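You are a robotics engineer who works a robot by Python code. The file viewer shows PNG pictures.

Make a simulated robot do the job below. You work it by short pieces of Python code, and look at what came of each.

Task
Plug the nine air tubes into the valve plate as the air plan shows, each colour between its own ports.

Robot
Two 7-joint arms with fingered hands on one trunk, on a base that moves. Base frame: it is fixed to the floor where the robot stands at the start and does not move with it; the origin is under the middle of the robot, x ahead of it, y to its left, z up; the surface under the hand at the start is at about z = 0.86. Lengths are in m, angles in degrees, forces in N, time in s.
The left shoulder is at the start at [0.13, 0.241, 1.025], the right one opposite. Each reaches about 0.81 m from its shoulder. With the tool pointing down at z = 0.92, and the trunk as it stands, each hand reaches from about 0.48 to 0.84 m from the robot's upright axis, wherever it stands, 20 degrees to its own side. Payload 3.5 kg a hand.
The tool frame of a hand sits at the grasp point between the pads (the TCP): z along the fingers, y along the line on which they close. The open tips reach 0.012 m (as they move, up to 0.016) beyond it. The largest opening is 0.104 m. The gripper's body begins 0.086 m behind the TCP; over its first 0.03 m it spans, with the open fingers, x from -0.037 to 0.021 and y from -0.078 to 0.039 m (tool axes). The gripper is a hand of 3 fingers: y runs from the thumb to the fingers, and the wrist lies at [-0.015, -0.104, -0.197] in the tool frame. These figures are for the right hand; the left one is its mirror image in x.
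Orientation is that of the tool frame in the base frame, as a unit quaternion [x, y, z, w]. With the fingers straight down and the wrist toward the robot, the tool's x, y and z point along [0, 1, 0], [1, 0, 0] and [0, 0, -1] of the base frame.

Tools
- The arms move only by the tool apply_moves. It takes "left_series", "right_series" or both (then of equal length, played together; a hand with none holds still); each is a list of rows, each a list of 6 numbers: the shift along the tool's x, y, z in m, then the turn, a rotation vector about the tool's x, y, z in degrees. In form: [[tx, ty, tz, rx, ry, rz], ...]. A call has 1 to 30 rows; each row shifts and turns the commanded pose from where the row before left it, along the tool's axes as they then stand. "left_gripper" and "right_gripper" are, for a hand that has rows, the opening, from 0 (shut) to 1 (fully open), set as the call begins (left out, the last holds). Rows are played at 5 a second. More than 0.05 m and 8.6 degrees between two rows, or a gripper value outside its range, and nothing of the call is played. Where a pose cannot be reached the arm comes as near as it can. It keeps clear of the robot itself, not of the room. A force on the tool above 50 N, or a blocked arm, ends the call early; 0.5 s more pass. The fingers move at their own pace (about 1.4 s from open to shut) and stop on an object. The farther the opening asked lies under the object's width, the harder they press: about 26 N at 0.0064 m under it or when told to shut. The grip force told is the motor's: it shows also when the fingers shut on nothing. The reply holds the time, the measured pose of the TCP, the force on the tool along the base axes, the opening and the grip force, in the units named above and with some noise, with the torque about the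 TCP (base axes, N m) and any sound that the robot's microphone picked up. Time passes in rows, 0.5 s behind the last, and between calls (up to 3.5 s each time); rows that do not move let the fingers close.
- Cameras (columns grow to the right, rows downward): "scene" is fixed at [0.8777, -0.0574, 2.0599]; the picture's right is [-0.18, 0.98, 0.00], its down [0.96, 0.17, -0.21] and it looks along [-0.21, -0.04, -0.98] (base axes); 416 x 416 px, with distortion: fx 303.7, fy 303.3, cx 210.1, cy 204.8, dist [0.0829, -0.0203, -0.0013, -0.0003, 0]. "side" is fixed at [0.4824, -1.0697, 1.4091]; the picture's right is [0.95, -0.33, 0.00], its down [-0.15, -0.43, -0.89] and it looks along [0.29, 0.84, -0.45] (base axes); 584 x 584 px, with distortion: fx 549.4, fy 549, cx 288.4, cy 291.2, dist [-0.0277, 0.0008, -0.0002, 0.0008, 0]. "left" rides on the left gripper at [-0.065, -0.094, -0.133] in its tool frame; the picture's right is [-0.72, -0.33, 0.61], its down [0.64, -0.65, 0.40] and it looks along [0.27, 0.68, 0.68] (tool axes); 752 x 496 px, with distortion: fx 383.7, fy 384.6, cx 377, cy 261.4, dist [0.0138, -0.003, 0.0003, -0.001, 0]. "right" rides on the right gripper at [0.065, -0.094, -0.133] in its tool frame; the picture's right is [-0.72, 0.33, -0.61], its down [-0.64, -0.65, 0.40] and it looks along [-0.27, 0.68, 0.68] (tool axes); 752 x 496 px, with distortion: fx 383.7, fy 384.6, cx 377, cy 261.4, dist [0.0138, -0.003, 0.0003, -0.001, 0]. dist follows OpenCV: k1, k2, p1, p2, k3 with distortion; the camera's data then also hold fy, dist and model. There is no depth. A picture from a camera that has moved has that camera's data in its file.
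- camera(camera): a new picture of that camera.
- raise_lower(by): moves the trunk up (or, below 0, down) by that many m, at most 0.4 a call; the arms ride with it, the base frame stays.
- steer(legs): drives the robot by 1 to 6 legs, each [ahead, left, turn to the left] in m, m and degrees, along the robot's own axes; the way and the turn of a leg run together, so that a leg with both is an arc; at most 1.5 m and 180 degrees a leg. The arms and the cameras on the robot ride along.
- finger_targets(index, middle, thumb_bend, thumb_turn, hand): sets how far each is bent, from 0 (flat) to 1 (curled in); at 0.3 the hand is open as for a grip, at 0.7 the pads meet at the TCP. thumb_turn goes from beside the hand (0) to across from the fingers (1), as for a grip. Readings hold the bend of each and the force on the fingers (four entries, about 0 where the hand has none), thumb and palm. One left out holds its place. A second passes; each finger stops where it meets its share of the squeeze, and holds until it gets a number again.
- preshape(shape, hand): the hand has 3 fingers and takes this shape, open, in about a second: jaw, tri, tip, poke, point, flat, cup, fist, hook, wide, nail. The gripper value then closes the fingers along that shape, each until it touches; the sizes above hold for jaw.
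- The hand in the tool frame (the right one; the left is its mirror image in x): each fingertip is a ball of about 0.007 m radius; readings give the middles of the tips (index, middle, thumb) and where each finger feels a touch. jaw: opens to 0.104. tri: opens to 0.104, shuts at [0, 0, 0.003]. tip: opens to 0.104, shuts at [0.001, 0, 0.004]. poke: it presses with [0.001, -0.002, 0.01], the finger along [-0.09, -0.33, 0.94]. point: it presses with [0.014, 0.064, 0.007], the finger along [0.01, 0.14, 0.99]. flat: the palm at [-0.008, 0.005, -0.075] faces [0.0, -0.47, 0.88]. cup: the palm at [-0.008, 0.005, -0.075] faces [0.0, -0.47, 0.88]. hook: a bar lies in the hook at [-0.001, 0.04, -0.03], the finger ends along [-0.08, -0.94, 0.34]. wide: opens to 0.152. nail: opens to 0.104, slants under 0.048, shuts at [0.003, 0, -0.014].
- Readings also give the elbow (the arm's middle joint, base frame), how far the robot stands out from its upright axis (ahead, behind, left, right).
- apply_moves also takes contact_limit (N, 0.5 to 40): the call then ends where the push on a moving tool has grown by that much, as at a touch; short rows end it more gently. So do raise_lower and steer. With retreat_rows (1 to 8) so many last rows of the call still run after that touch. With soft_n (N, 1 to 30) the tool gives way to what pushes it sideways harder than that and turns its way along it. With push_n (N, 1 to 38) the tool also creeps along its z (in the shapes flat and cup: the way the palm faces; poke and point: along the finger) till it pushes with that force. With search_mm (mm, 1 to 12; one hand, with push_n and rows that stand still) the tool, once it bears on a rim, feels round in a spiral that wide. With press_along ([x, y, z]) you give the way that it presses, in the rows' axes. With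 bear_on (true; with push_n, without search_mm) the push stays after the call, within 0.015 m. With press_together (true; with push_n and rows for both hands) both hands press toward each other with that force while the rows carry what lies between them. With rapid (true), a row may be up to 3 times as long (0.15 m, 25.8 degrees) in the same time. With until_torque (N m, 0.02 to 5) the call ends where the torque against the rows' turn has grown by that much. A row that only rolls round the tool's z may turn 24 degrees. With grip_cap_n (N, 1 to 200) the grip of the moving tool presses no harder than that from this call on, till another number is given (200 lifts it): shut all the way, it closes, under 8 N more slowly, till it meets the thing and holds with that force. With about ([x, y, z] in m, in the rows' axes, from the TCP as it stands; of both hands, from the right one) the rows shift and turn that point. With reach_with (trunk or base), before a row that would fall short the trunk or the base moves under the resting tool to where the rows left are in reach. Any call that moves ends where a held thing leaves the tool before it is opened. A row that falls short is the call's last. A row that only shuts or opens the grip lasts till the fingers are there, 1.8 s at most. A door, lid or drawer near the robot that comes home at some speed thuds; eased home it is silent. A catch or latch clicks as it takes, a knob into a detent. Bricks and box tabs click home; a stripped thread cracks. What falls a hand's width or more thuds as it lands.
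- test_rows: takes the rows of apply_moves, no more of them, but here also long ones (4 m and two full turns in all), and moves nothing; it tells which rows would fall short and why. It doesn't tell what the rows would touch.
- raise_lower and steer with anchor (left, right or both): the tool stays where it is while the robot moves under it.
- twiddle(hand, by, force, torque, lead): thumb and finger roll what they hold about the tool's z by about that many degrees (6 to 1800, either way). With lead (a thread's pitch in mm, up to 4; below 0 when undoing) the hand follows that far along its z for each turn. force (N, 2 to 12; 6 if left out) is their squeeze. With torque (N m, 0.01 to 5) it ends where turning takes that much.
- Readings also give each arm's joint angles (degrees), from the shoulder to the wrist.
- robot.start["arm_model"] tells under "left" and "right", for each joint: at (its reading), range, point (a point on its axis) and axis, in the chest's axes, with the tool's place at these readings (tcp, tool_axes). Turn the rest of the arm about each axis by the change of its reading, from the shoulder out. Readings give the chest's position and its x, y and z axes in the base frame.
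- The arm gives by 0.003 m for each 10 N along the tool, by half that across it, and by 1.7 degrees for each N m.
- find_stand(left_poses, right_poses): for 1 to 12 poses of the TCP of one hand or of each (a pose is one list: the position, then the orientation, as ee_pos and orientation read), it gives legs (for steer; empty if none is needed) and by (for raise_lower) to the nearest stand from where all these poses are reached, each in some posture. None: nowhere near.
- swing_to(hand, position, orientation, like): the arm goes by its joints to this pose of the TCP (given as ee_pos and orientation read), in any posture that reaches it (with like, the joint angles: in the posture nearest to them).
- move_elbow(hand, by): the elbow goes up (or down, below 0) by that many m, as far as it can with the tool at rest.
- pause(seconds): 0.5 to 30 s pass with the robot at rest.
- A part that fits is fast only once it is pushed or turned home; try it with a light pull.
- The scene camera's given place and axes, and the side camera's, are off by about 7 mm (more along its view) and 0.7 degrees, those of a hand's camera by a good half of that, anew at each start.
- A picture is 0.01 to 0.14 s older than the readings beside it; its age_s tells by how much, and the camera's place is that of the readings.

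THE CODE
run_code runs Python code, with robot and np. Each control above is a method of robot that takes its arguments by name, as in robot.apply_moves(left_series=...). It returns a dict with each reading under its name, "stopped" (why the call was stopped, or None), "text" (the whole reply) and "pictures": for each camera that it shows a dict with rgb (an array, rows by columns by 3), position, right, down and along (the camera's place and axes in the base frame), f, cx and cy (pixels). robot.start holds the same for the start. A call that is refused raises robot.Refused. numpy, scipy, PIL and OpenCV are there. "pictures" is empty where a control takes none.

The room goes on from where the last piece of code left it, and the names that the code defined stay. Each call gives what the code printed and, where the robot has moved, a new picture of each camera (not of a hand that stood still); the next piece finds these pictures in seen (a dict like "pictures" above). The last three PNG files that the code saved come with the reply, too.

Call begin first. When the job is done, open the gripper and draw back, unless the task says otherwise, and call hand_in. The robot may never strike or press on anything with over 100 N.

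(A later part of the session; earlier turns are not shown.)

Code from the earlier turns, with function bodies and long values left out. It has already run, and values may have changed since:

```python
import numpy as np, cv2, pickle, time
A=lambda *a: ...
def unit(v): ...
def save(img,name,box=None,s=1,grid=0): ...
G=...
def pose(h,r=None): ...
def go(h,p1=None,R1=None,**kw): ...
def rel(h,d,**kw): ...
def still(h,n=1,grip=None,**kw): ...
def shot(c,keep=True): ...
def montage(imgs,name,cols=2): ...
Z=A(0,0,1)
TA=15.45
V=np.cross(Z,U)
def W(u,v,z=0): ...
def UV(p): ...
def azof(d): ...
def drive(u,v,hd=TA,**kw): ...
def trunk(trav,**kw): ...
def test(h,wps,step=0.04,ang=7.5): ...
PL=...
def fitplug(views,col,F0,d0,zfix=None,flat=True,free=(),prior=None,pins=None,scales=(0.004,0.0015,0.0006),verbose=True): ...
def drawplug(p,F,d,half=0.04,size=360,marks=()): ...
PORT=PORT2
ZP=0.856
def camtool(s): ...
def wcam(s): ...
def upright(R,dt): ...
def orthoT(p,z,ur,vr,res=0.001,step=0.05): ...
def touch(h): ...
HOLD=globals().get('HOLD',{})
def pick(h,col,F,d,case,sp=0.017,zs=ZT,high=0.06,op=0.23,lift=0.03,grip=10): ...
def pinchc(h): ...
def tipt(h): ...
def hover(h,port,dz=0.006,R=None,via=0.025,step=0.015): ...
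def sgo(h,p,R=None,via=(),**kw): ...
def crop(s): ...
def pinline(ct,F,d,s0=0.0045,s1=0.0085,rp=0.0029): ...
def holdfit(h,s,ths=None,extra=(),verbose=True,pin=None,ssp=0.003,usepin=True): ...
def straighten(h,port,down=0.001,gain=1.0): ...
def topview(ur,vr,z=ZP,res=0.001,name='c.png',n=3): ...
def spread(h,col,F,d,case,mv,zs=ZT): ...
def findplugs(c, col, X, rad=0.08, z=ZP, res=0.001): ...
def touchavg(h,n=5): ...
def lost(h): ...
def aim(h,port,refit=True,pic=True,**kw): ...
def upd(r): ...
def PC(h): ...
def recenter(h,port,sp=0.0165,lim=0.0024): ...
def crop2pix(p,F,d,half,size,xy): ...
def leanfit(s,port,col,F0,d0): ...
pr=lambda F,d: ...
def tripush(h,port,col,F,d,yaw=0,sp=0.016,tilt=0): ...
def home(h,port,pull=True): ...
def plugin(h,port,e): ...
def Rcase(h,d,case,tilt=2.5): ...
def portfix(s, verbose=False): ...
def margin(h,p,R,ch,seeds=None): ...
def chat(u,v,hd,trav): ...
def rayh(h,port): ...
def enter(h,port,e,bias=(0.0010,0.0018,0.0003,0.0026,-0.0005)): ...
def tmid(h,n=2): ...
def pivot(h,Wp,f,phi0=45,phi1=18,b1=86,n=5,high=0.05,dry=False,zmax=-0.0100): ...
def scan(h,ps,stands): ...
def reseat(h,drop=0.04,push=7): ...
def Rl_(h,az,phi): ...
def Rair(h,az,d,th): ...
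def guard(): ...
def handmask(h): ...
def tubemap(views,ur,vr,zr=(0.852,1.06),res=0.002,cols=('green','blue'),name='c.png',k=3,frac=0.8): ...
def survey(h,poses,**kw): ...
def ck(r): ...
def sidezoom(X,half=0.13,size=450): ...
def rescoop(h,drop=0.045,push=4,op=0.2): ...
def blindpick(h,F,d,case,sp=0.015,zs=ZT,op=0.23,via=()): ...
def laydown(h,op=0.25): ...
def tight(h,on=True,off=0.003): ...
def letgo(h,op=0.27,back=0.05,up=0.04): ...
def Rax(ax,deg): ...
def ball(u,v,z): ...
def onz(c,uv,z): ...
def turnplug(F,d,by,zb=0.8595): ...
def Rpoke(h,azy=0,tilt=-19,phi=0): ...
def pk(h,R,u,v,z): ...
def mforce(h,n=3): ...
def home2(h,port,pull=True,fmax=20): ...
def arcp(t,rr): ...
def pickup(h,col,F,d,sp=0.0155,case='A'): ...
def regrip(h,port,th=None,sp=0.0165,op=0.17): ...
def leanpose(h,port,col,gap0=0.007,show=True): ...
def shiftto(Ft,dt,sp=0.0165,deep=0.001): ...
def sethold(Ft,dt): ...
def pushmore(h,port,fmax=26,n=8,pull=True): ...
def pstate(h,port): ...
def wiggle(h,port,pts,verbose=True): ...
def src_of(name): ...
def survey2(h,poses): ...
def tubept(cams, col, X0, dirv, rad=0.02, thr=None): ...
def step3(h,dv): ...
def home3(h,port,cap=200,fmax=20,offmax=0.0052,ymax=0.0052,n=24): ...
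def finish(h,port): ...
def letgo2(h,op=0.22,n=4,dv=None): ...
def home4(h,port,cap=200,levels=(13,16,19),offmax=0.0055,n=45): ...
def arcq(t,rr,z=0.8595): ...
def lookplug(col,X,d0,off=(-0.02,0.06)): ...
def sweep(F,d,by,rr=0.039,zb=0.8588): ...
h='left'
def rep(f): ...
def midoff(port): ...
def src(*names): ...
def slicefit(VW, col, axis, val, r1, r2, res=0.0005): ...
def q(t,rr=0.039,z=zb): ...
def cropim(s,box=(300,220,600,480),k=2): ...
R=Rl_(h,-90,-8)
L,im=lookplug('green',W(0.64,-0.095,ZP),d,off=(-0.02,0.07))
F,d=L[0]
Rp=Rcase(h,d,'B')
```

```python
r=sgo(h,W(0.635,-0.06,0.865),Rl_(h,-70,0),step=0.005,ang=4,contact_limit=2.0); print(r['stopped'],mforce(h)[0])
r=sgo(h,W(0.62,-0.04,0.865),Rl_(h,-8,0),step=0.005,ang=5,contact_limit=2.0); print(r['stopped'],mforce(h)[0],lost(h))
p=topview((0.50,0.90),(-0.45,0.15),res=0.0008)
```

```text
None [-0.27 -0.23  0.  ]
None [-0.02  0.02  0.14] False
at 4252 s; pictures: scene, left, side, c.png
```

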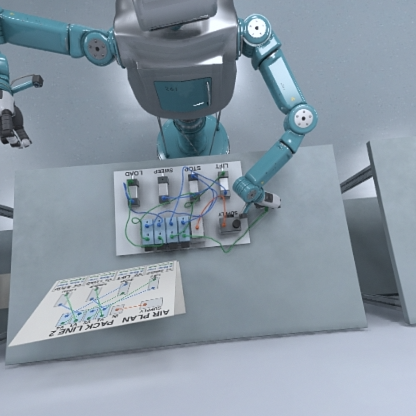

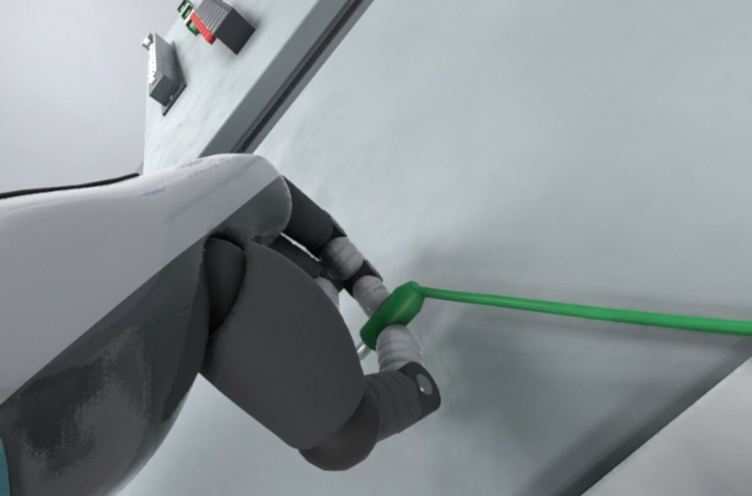

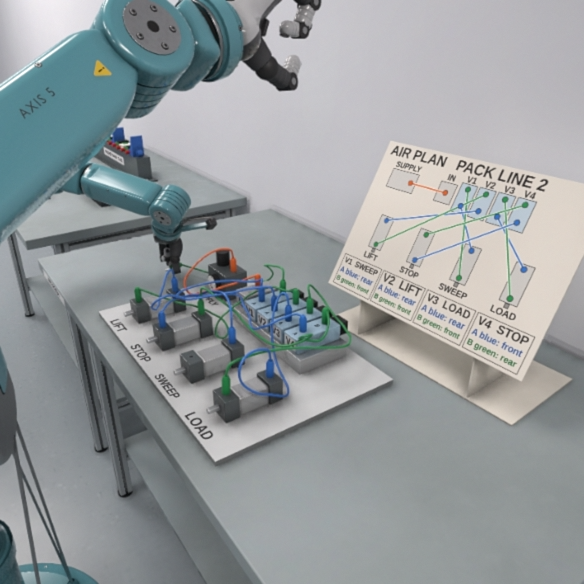

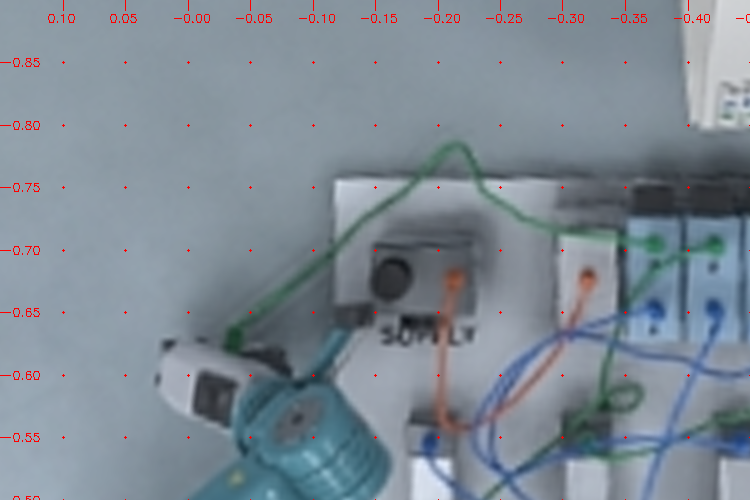

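```python
r=sgo(h,W(0.62,-0.015,0.865),Rl_(h,-8,0),step=0.004,contact_limit=1.5); print(r['stopped'],mforce(h)[0])
r=rel(h,(0,0,-0.026),step=0.002,contact_limit=2); print(r['stopped'],UV(pose(h)[0]))
still(h,3,grip=0.2); rel(h,Z*0.02,step=0.005); rel(h,Z*0.06,step=0.015); HOLD.pop(h,None)
sgo(h,W(0.60,0.03,0.96),Rl_(h,-90,0),step=0.02,ang=8); still(h,1)
c=wcam(shot(h)); L=findplugs(c,'green',W(0.62,-0.015,ZP),0.07)
save(orthoT(c,ZP,(0.54,0.72),(-0.13,0.05),0.0004,0.02),'a.png')
```

```text
None [0.37 0.13 0.06]
  (touch)
stopped in row 13 (left hand): the force on the tool changed by as much as was asked; the commanded pose now lies on the row's line, as far along as the tool got [ 0.619  -0.015   0.8433]
  plug green [ 0.615  -0.0173] az rel 149 score 126
at 4265 s; pictures: scene, left, side, a.png
```

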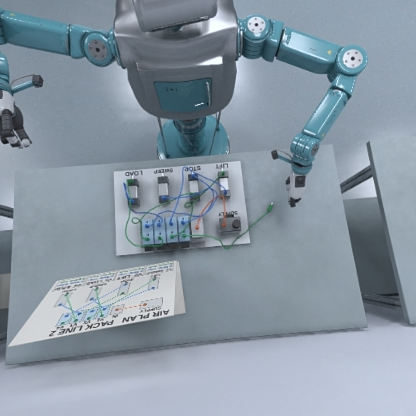

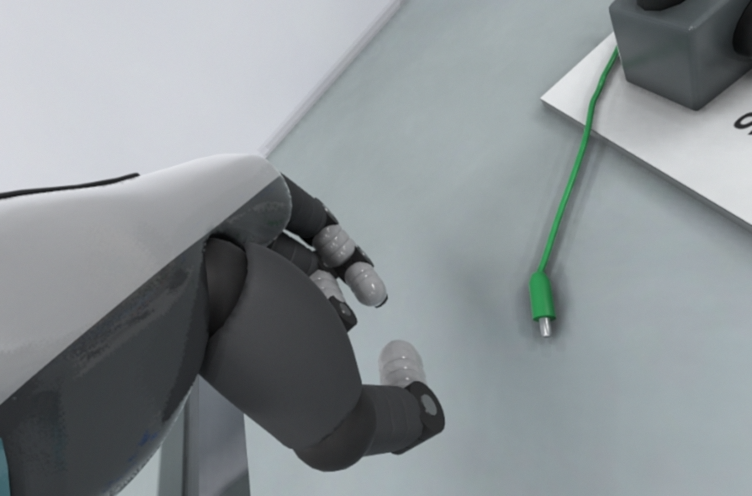

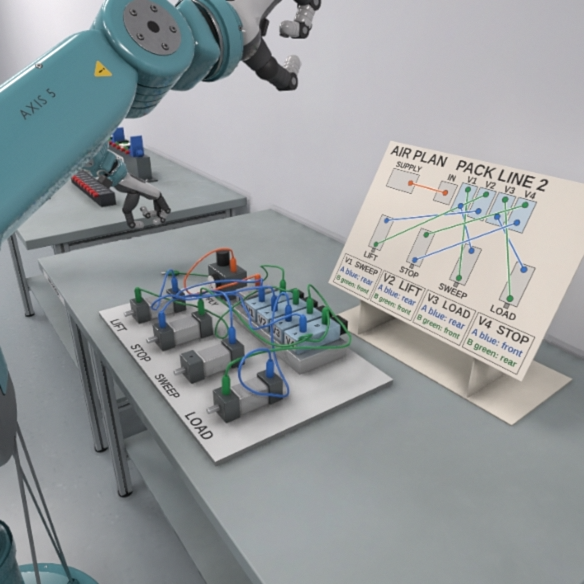

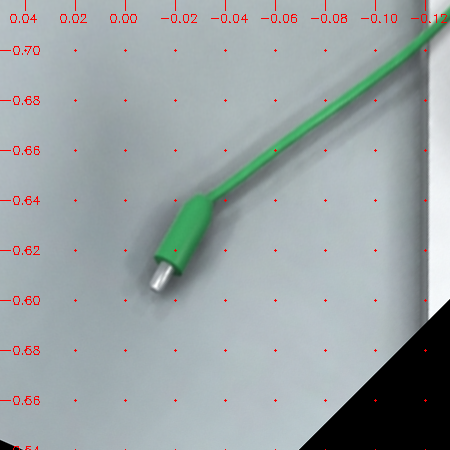

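```python
F,d=L[0]
R=Rl_(h,-90,-8); tipo=R@A(-0.001,-0.002,0.003)
upd(robot.preshape(shape='poke',hand=h))
sweep(F,d,38)
L,im=lookplug('green',W(0.62,-0.03,ZP),d); save(im,'a.png')
F,d=L[0]; Rp=Rcase(h,d,'A'); p=F-d*0.0155; p[2]=0.842
print(test(h,[(p+Z*0.09,Rp),(p,Rp)])[:500])
```

```text
plug green [ 0.6037 -0.0391] az rel 135 score 147
left hand would fall short: row 19, 20, 21 (row 19: the arm is stretched; short by 0.011 m and 0.0 degrees; the last pose is in reach with the trunk moved by -0.15 m; with reach_with the robot looks for a place from which the rows are in reach)
left fingertips at the last pose, as now bent (base frame): [[0.602, 0.115, 0.84], [0.615, 0.115, 0.89], [0.602, 0.122, 0.884]]
at 4277 s; pictures: scene, left, side, a.png
```

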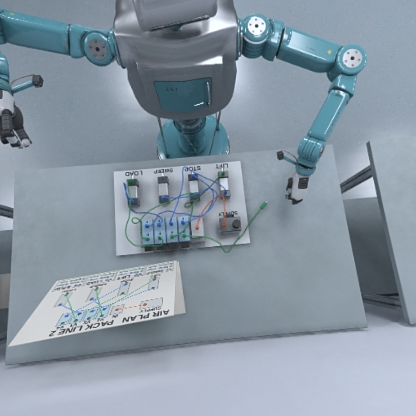

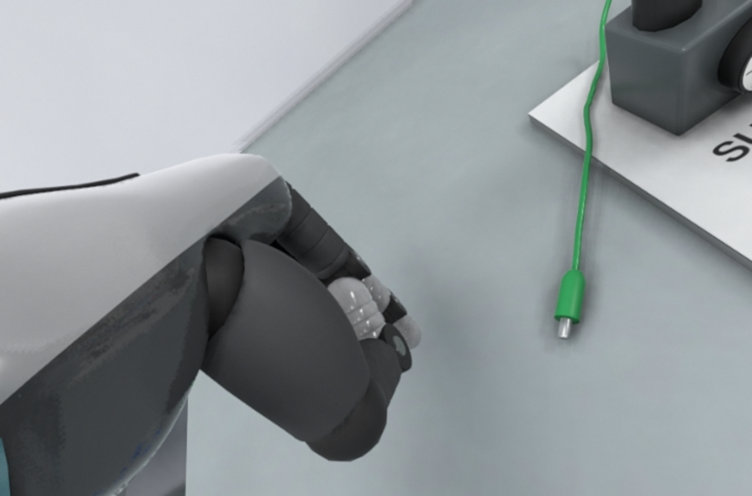

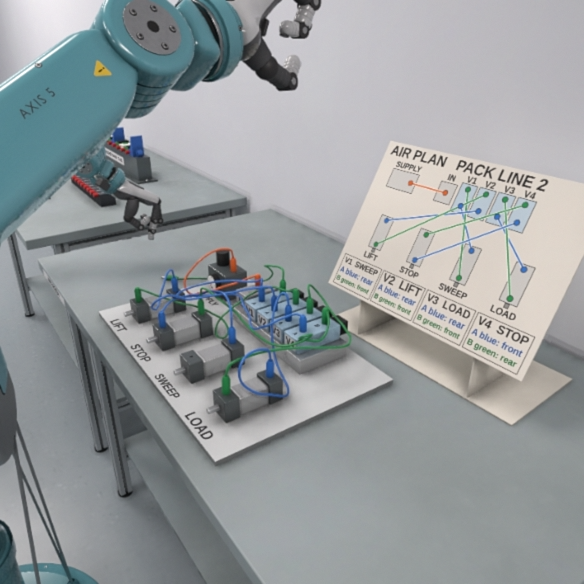

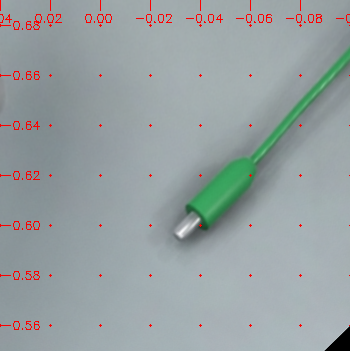

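```python
rel(h,Z*0.03,step=0.01)
upd(robot.preshape(shape='nail',hand=h)); still(h,1,grip=0.23)
print(G['st']['trunk travel left (down, up)'],UV(pose('right')[0]))
trunk(0.19,anchor='left')
print(G['st']['trunk travel left (down, up)'],UV(pose('right')[0]),UV(pose(h)[0]))
print(test(h,[(p+Z*0.10,Rl_(h,-150,0)),(p+Z*0.09,Rp),(p-Z*0.004,Rp)])[:500])
```

```text
[-0.291, 0.463] [ 0.5359 -0.6805  1.3818]
[-0.19, 0.564] [ 0.5345 -0.6805  1.2817] [0.5996 0.0295 0.9709]
every row is in reach
left fingertips at the last pose, as now bent (base frame): [[0.594, 0.1, 0.852], [0.616, 0.116, 0.884], [0.614, 0.134, 0.852]]
at 4283 s; pictures: scene, right, left, side
```

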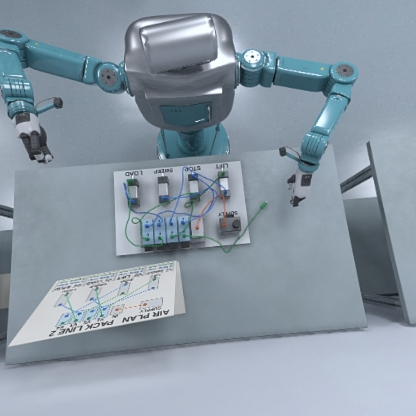

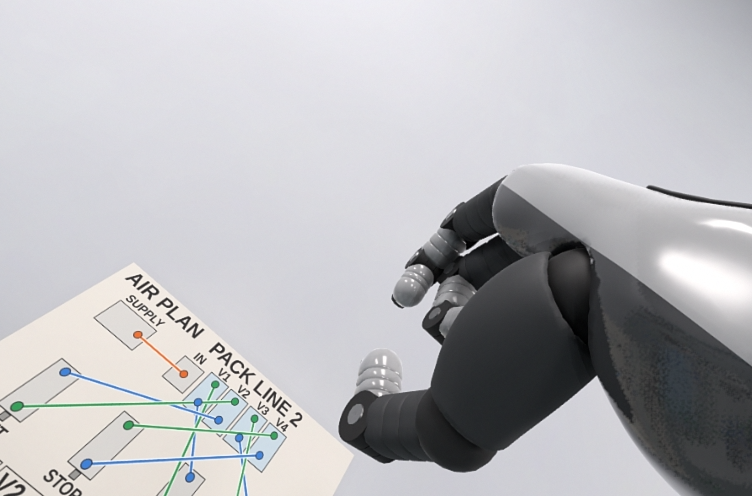

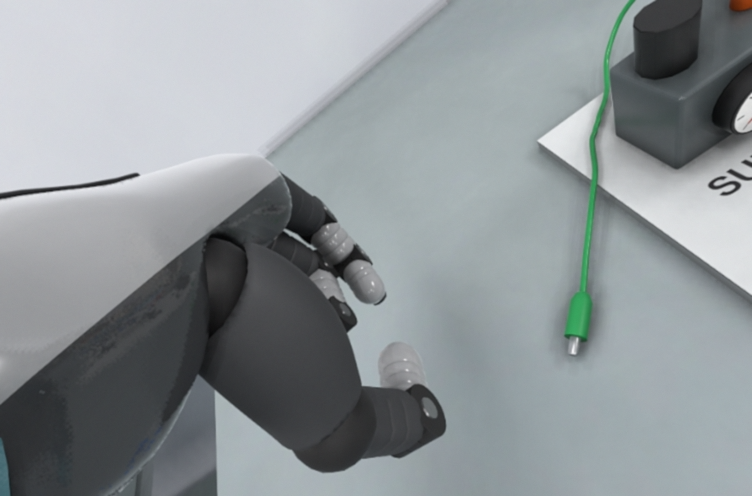

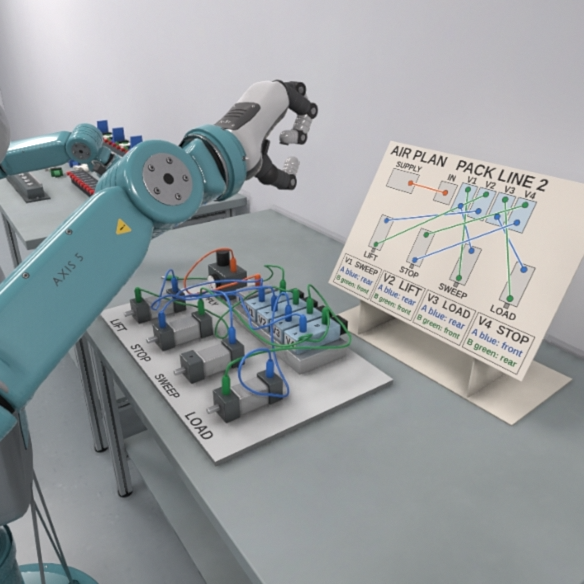

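```python
c=wcam(shot(h)); F,d=fitplug([c],'green',F,d,zfix=ZP,scales=(0.003,0.0015,0.0007),verbose=False); print(UV(F),azof(d)-TA)
Rp=Rcase(h,d,'A'); p=F-d*0.0155; p[2]=0.842
sgo(h,p+Z*0.10,Rp,via=[(p+Z*0.12+V*0.03,Rl_(h,-150,0))],step=0.02,ang=8)
pickup(h,'green',F,d,sp=0.0155)
print(HOLD[h], UV(pose(h)[0]))
```

```text
[ 0.6032 -0.0396  0.856 ] 135.47852395162244
  (touch)
  touch z 0.8426 expected 0.842
  w 0.0241 ff [0.0, 0.0, 0.1, 0.1, 0.4] F [-0.2, 0.6, 0.9] tips [[-3.0, 18.6, -13.3], [-1.8, -20.3, -14.8]] touch [None, None, [-2.4, -20.3, -7.4]]
  w 0.0085 ff [8.5, 0.0, 0.0, 0.1, 6.6] F [0.0, -0.2, 4.1] tips [[-3.1, 10.8, -14.3], [-3.3, -13.0, -16.2]] touch [[-3.6, 8.0, -11.9], None, [-3.1, -8.1, -15.4]]
  in tool F [-19.3  -2.3 -14. ] d [-1.    -0.006 -0.003] pinch at 16.3 mm
  w 0.0068 ff [9.4, 0.0, 0.1, 0.0, 9.4] F [-0.1, -0.7, -0.5] tips [[-3.1, 9.6, -14.4], [-2.9, -12.7, -16.3]] touch [[-2.6, 4.9, -13.7], None, [-1.8, -7.6, -14.9]]
  mid [ -2.525   -1.3875 -14.3625]
{'col': 'green', 'case': 'A', 'sp': 0.0163026054851599, 'th': 2.0, 'sx': -1} [ 0.6154 -0.0521  0.8709]
at 4299 s; pictures: scene, left, side, a.png
```

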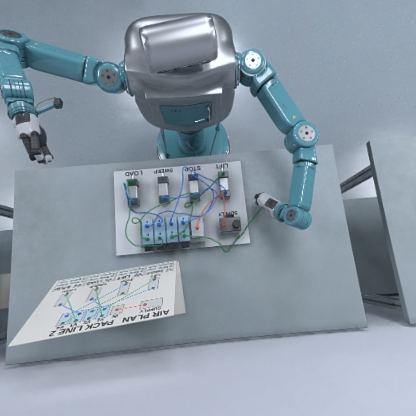

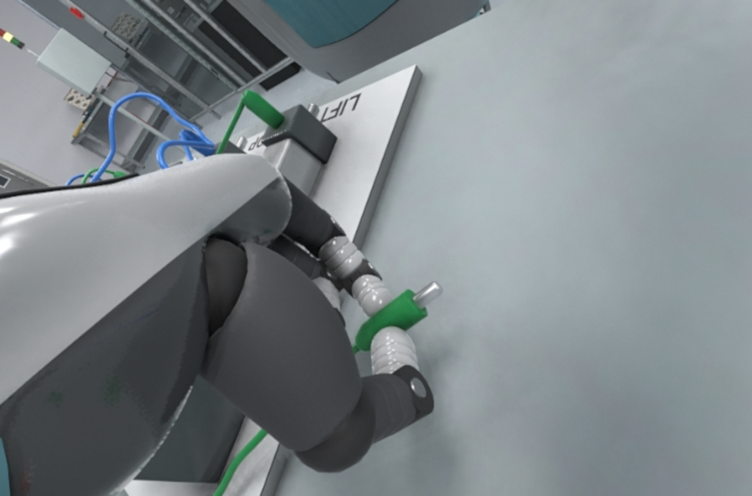

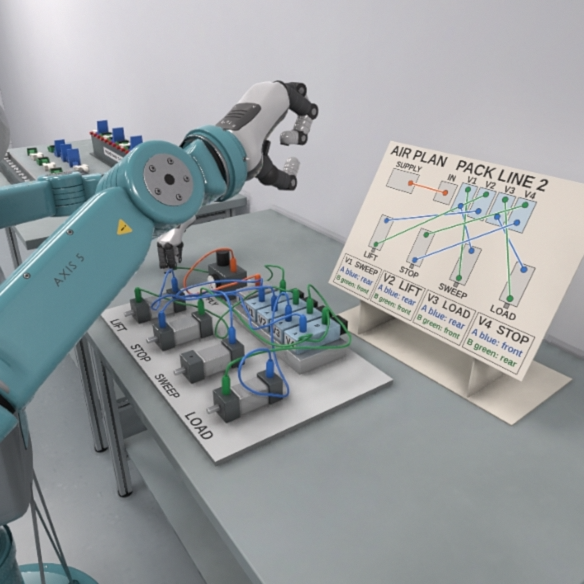

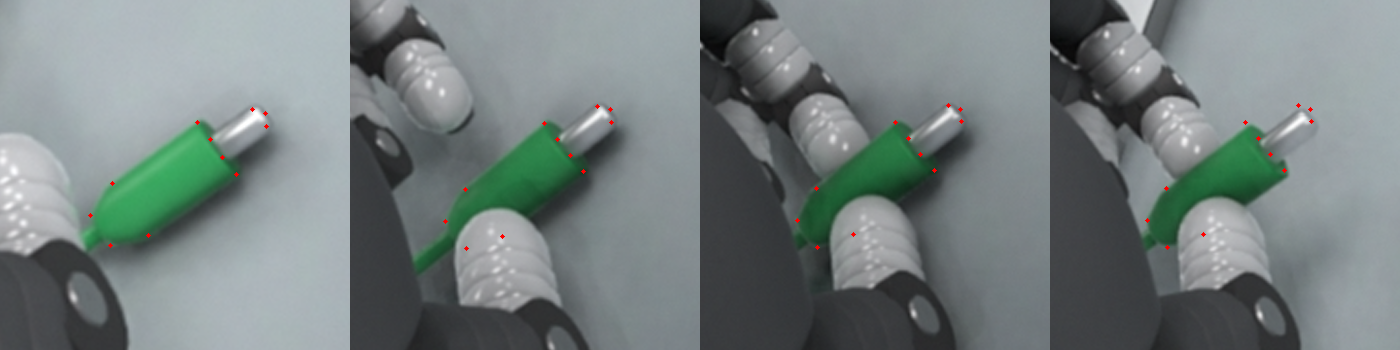

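```python
Rn=pose(h)[1]
r=sgo(h,W(0.63,-0.07,0.99),Rn,step=0.008,contact_limit=2); print(r['stopped'],mforce(h)[0])
trunk(0.29,anchor='left')
r=sgo(h,W(0.66,-0.15,1.15),Rl_(h,170,5),step=0.01,ang=5,contact_limit=2); print(r['stopped'],mforce(h)[0])
r=sgo(h,W(0.67,-0.25,1.27),Rl_(h,-140,15),step=0.01,ang=5,contact_limit=2); print(r['stopped'],mforce(h)[0],tmid(h,2)*1000)
```

```text
None [-0.05 -0.22 -0.35]
None [-0.06 -0.14 -0.46]
None [-0.05 -0.08 -0.46] [ -2.85   -1.125 -14.325]
at 4323 s; pictures: scene, right, left, side
```

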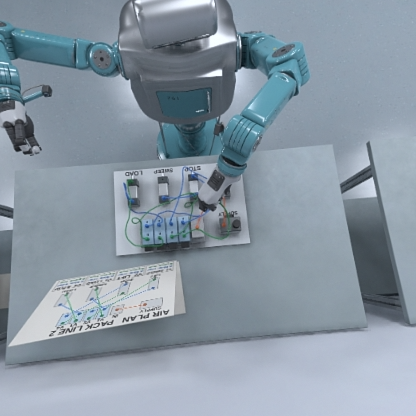

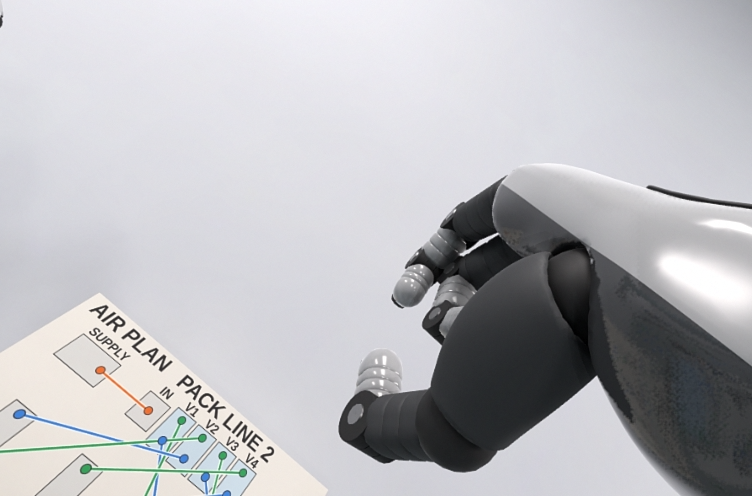

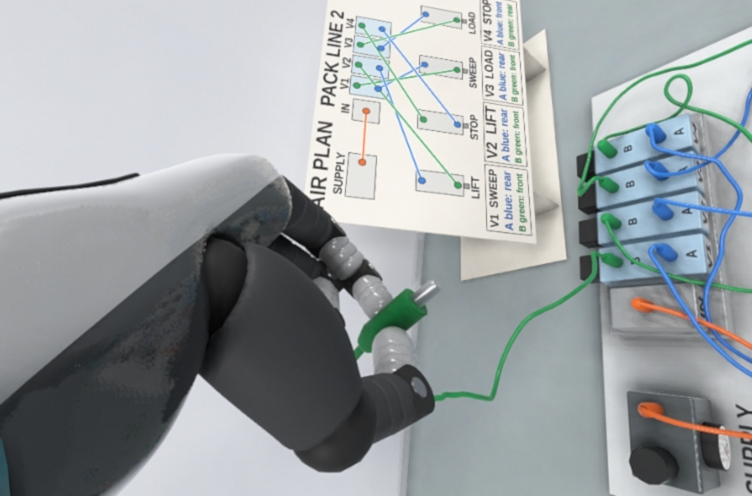

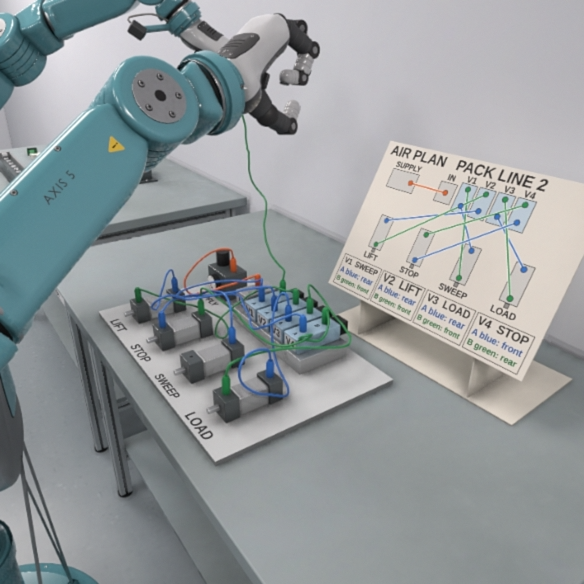

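```python
r=sgo(h,W(0.60,-0.25,1.24),Rl_(h,-90,30),step=0.01,ang=5); print(mforce(h)[0])
drive(0.03,-0.45,anchor='left')
R1=Rl_(h,-90,45)
r=sgo(h,W(0.52,-0.24,1.15),R1,step=0.01,ang=5); print(mforce(h)[0])
drive(-0.02,-0.555,anchor='left')
r=sgo(h,W(0.475,-0.385,1.05),R1,via=[(W(0.48,-0.31,1.09),R1)],step=0.01); still(h,1); print(mforce(h)[0],tmid(h,2)*1000)
s=shot(h); HOLD[h]['th']=0; F,d=holdfit(h,s); save(drawplug(camtool(s),F,d,0.03,400),'a.png')
p=topview((0.36,0.84),(-0.62,-0.08),res=0.0008)
```

```text
[ 0.12 -0.14 -0.1 ]
base [ 0.0335 -0.45  ] 15.3
[ 0.05 -0.38 -0.66]
base [-0.0208 -0.5534] 15.3
[ 0.05 -0.59 -0.24] [ -3.1   -1.7  -14.45]
  hold d [-1.    0.06  0.06] th 3.7 sp 21.4 off [-0.  -0.5  0.3] tip [-36.3  -0.5 -12. ] score 79 pin 8.1/-0.70*
at 4344 s; pictures: scene, right, left, side, a.png, c.png
```

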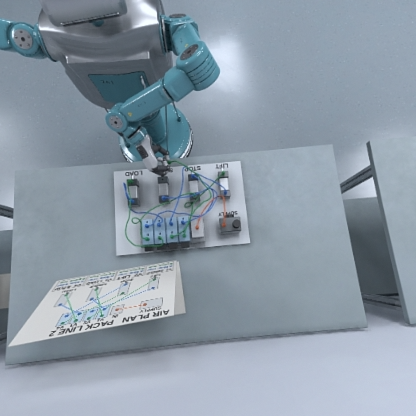

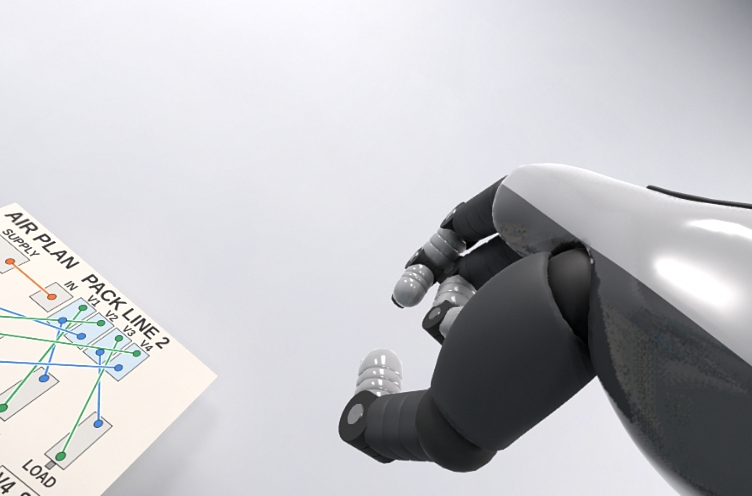

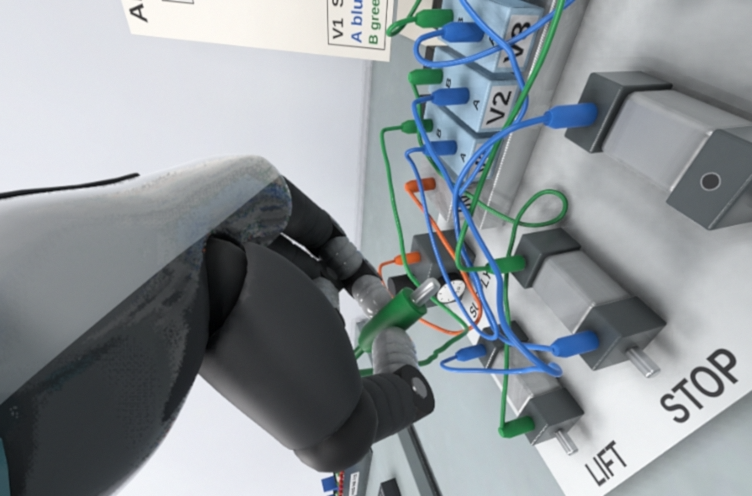

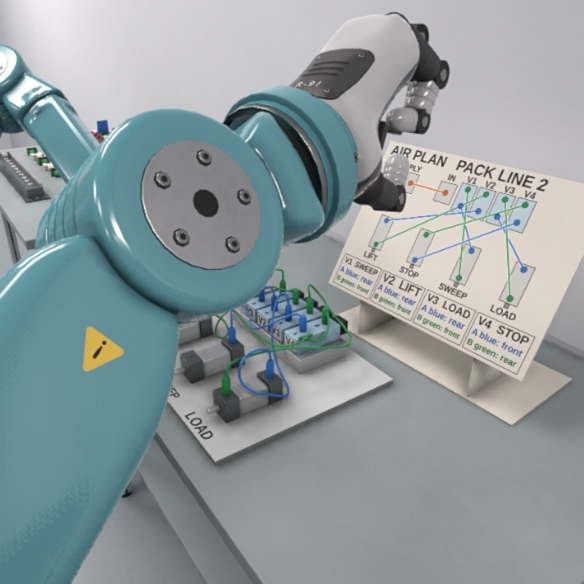

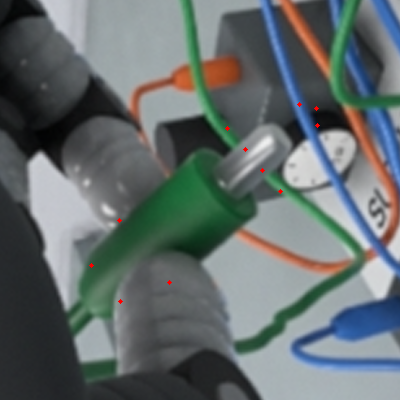

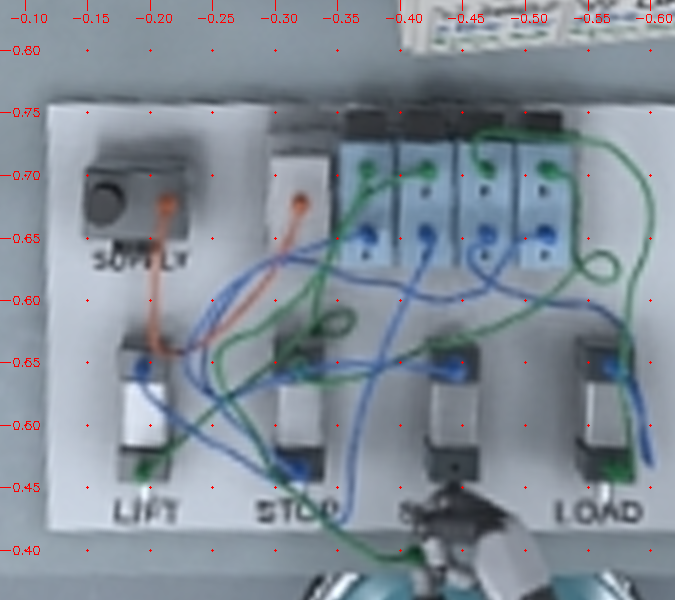

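```python
HOLD[h]['sp']=0.0162; HOLD[h]['th']=-4
pivot(h,PORT['SWEEPf']+V*0.020,-V,n=6)
print(HOLD[h])
```

```text
pivot -4:x3.3,z-14.5,g9 8:x2.8,z-14.5,g8 20:x2.8,z-14.1,g8 32:x2.8,z-14.1,g8 44:x2.9,z-11.8,g9 56:x3.7,z-10.3,g9 68:x2.0,z-9.4,g9 free z-9.8
  hold d [-0.53 -0.07  0.85] th 58.1 sp 16.6 off [ 2.5 -0.4  1.5] tip [-15.6  -4.4  11.3] score 139 pin 9.1/-0.10*
{'col': 'green', 'case': 'A', 'sp': 0.016637020470676014, 'th': np.float64(58.117895464642686), 'sx': -1, 'F': array([-0.0092, -0.0036,  0.0011]), 'd': array([-0.527 , -0.0666,  0.8472])}
at 4362 s; pictures: scene, left, side, b.png
```

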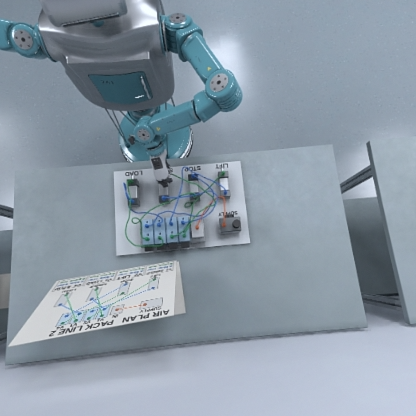

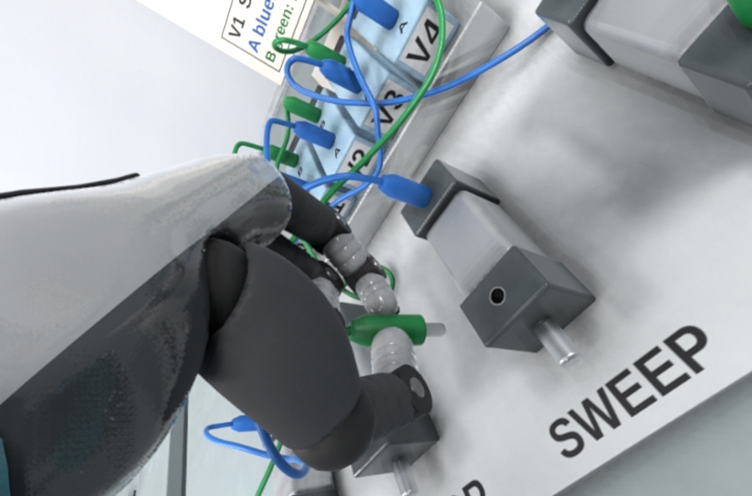

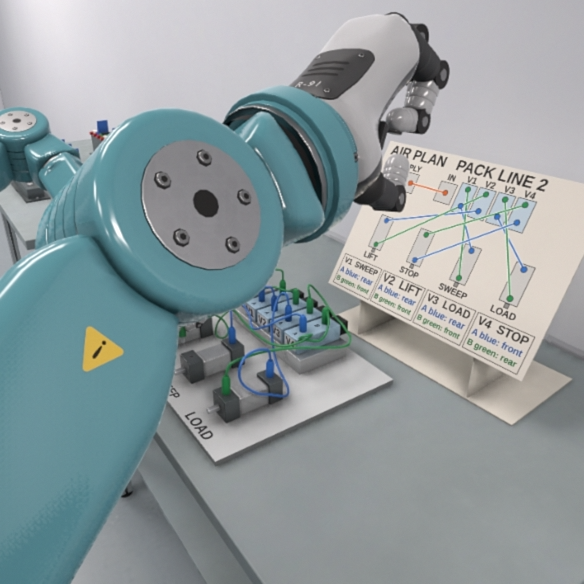

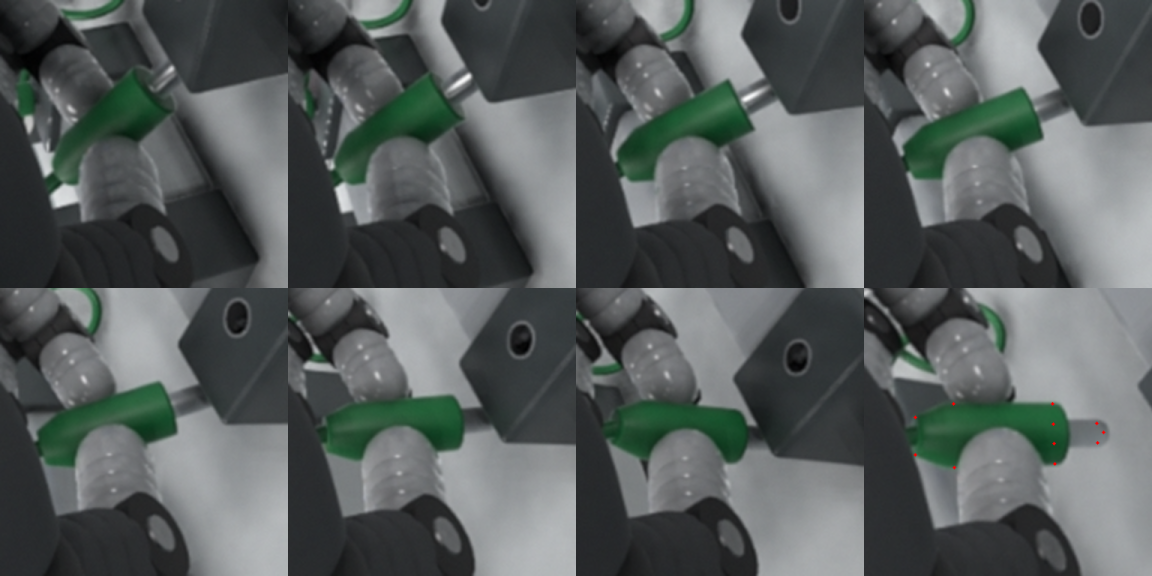

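```python
port='SWEEPf'
Rb=upright(Rl_(h,-95,32),HOLD[h]['d'])
hover(h,port,dz=0.007,R=Rb,via=0.012,step=0.005); print(mforce(h)[0],tmid(h,4)*1000)
e=aim(h,port); print(midoff(port),UV(rayh(h,port)))
```

```text
[-0.04  0.01 -0.19] [-2.5375 -1.025  -9.3875]
  tip-port [-2.7 -1.1  8.3] lean [-2.1 -2.1] th 56 sp 16.0 off 2.6 ports 1 True Fz -0.2
[ 0.0223  0.1493 32.7931] [0.6986 0.7155 0.    ]
at 4366 s; pictures: scene, left, side, a.png
```

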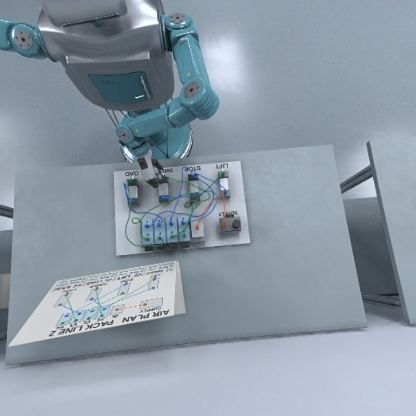

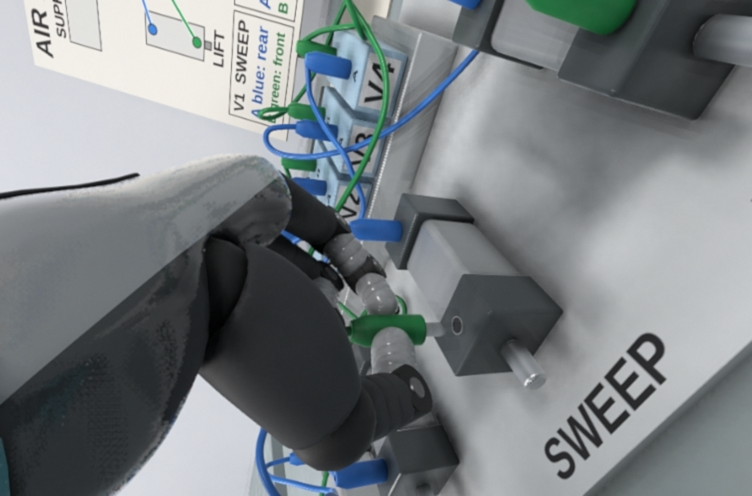

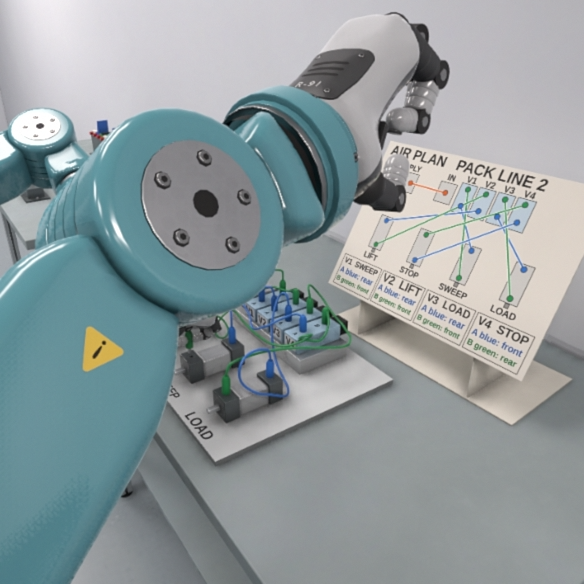

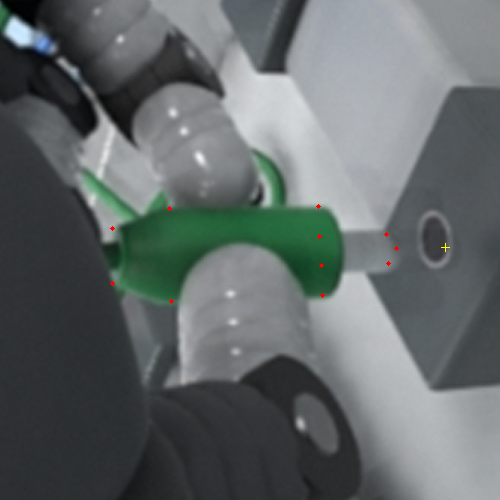

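```python
def touchfit(h,n=5,show=True):
    H=HOLD[h]; T=[]
    for k in range(n):
        still(h,1); t=G['st'][h+'_touch']
        if t[0] and t[2]: T.append([t[0],t[2]])
    T=np.mean(T,0); m=T.mean(0); s=shot(h); ct=camtool(s); pin=[None]
    def prior(F,d):
        v=F-m; off=v-d*(v@d); r=np.r_[off/0.0005,d[1]/0.08]
        if pin[0] is not None:
            mm=unit(np.cross(d,pin[0]-ct['position'])); r=np.r_[r,((F-pin[0])@mm)/0.00005]
        return r
    F,d=fitplug([ct],H['col'],H['F'],H['d'],flat=False,prior=prior,scales=(0.0007,0.0004),verbose=False)
    X,sc,t=pinline(ct,F,d)
    if sc>1 and abs(t)<0.0016:
        pin[0]=X; F,d=fitplug([ct],H['col'],F,d,flat=False,prior=prior,scales=(0.0005,0.0004),verbose=False)
    v=F-m; print('touches',(T*1000).round(1).tolist(),'F',(F*1000).round(1),'d',d.round(3),'tip',((F+d*PL['pin'])*1000).round(1),'res',((v-d*(v@d))*1000).round(1))
    return F,d,drawplug(ct,F,d,0.03,500)
sethold(A(-0.0092,-0.0036,0.0011),unit(A(-0.527,-0.0666,0.8472)))
Ft,dt,im=touchfit(h); sethold(Ft,dt); save(im,'b.png')
e=aim(h,port,refit=False)
```

```text
touches [[-3.0, 4.7, -8.9], [-1.5, -7.1, -9.6]] F [-9.4 -3.6  1.2] d [-0.563 -0.096  0.821] tip [-16.2  -4.8  11.1] res [ 0.1 -1.2 -0.1]
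  tip-port [-2.  -0.1  7.6] lean [-2.2 -2.1] th 56 sp 16.7 off 3.6 ports 1 True Fz 0.3
at 4368 s; pictures: scene, side, b.png, a.png
```

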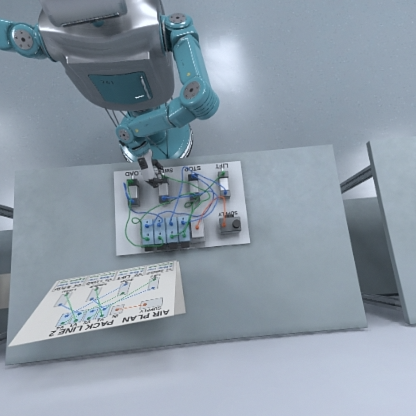

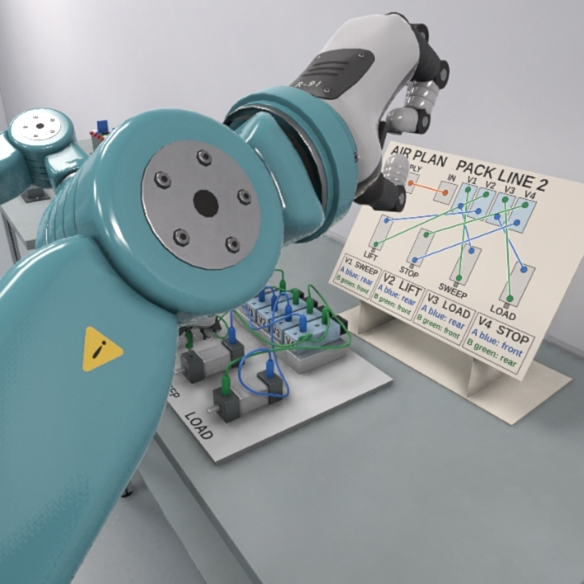

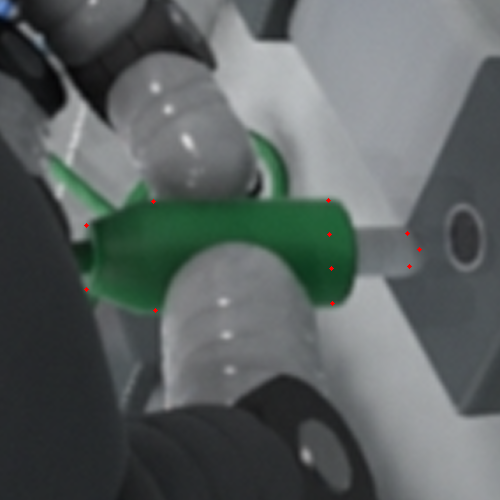

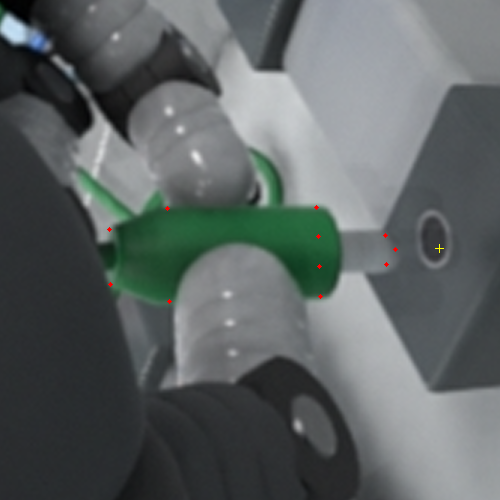

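```python
H=HOLD[h]; rh=rayh(h,port)
p0,R0_=pose(h); Rn=upright(R0_,H['d']); x=e-rh*0.001
go(h,p0+R0_@tipt(h)-Rn@tipt(h)+A(-x[0],-x[1],-0.003),Rn,step=0.002); still(h,1)
e=aim(h,port,refit=False,pic=False); ims=[G['aimpic']]
x=e-rh*0.001
rel(h,(-0.8*x[0],-0.8*x[1],-(e[2]-0.002)),step=0.001); still(h,1)
e=aim(h,port,refit=False,pic=False); ims.append(G['aimpic'])
montage(ims,'a.png',2)
```

```text
tip-port [0.4 0.4 4.5] lean [-0.1 -0.4] th 56 sp 16.7 off 3.6 ports 1 True Fz 0.0
  tip-port [1.5 1.8 0.7] lean [-0.1 -0.4] th 56 sp 16.7 off 3.6 ports 1 True Fz 0.0
at 4370 s; pictures: scene, left, side, a.png
```

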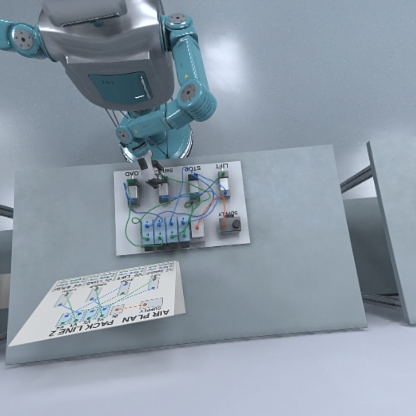

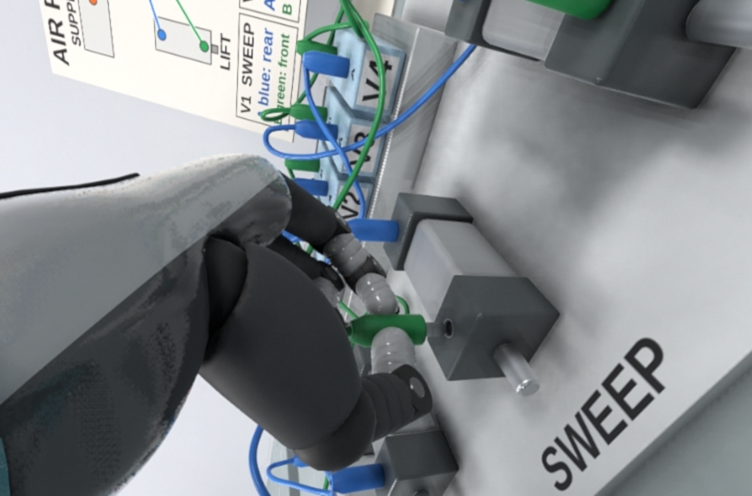

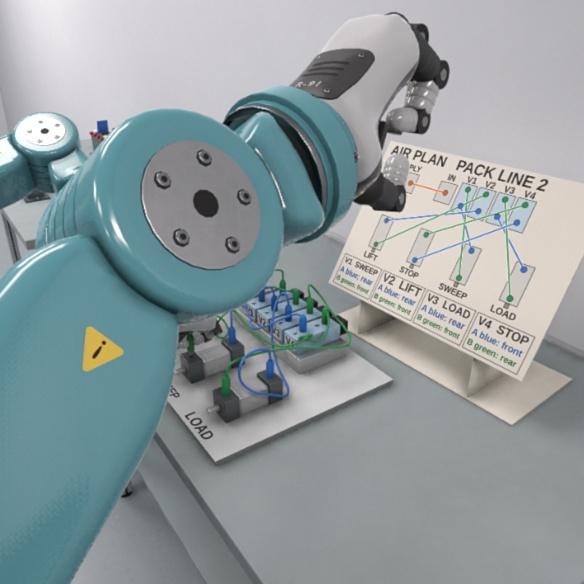

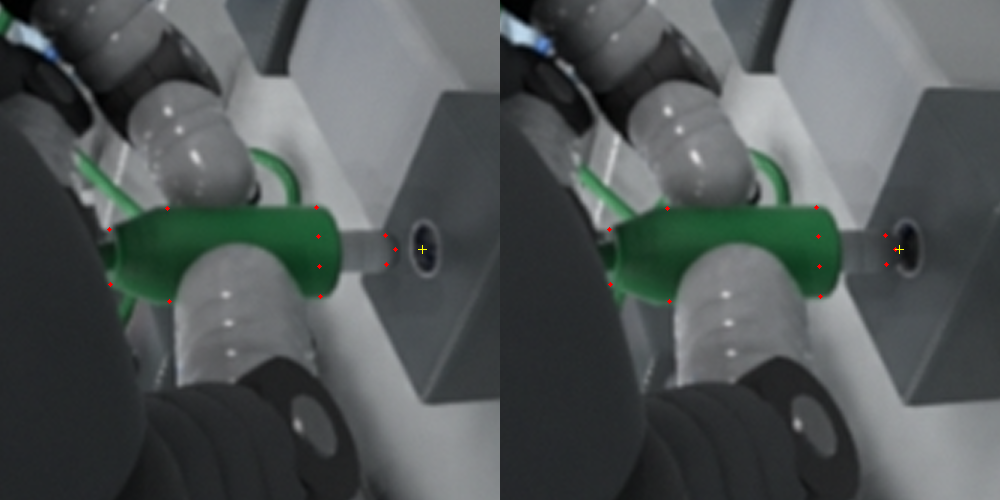

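```python
G['used'].add(port)
rel(h,-rh*0.0008,step=0.001); still(h,1); p_before=pose(h)[0]
r=rel(h,(0,0,-0.006),step=0.001,contact_limit=3.0); still(h,2); print(r['stopped'],UV(mforce(h)[0]),UV(pose(h)[0]-p_before)*1000)
e=aim(h,port,refit=False); touch(h); print(midoff(port))
```

```text
None [0.8179 0.4068 2.28  ] [ 1.2036  0.6011 -4.5   ]
  tip-port [ 1.2  0.4 -3.5] lean [-0.  -0.4] th 56 sp 16.7 off 3.6 ports 0 False Fz 2.3
  w 0.0055 ff [9.6, 0.1, 0.0, 0.1, 8.9] F [0.1, 0.3, 2.3] tips [[-3.6, 9.7, -12.6], [-2.2, -12.4, -14.9]] touch [[-3.4, 5.1, -7.6], None, [-2.2, -6.8, -10.0]]
[ 3.0008  0.35   20.154 ]
at 4374 s; pictures: scene, left, side, a.png
```

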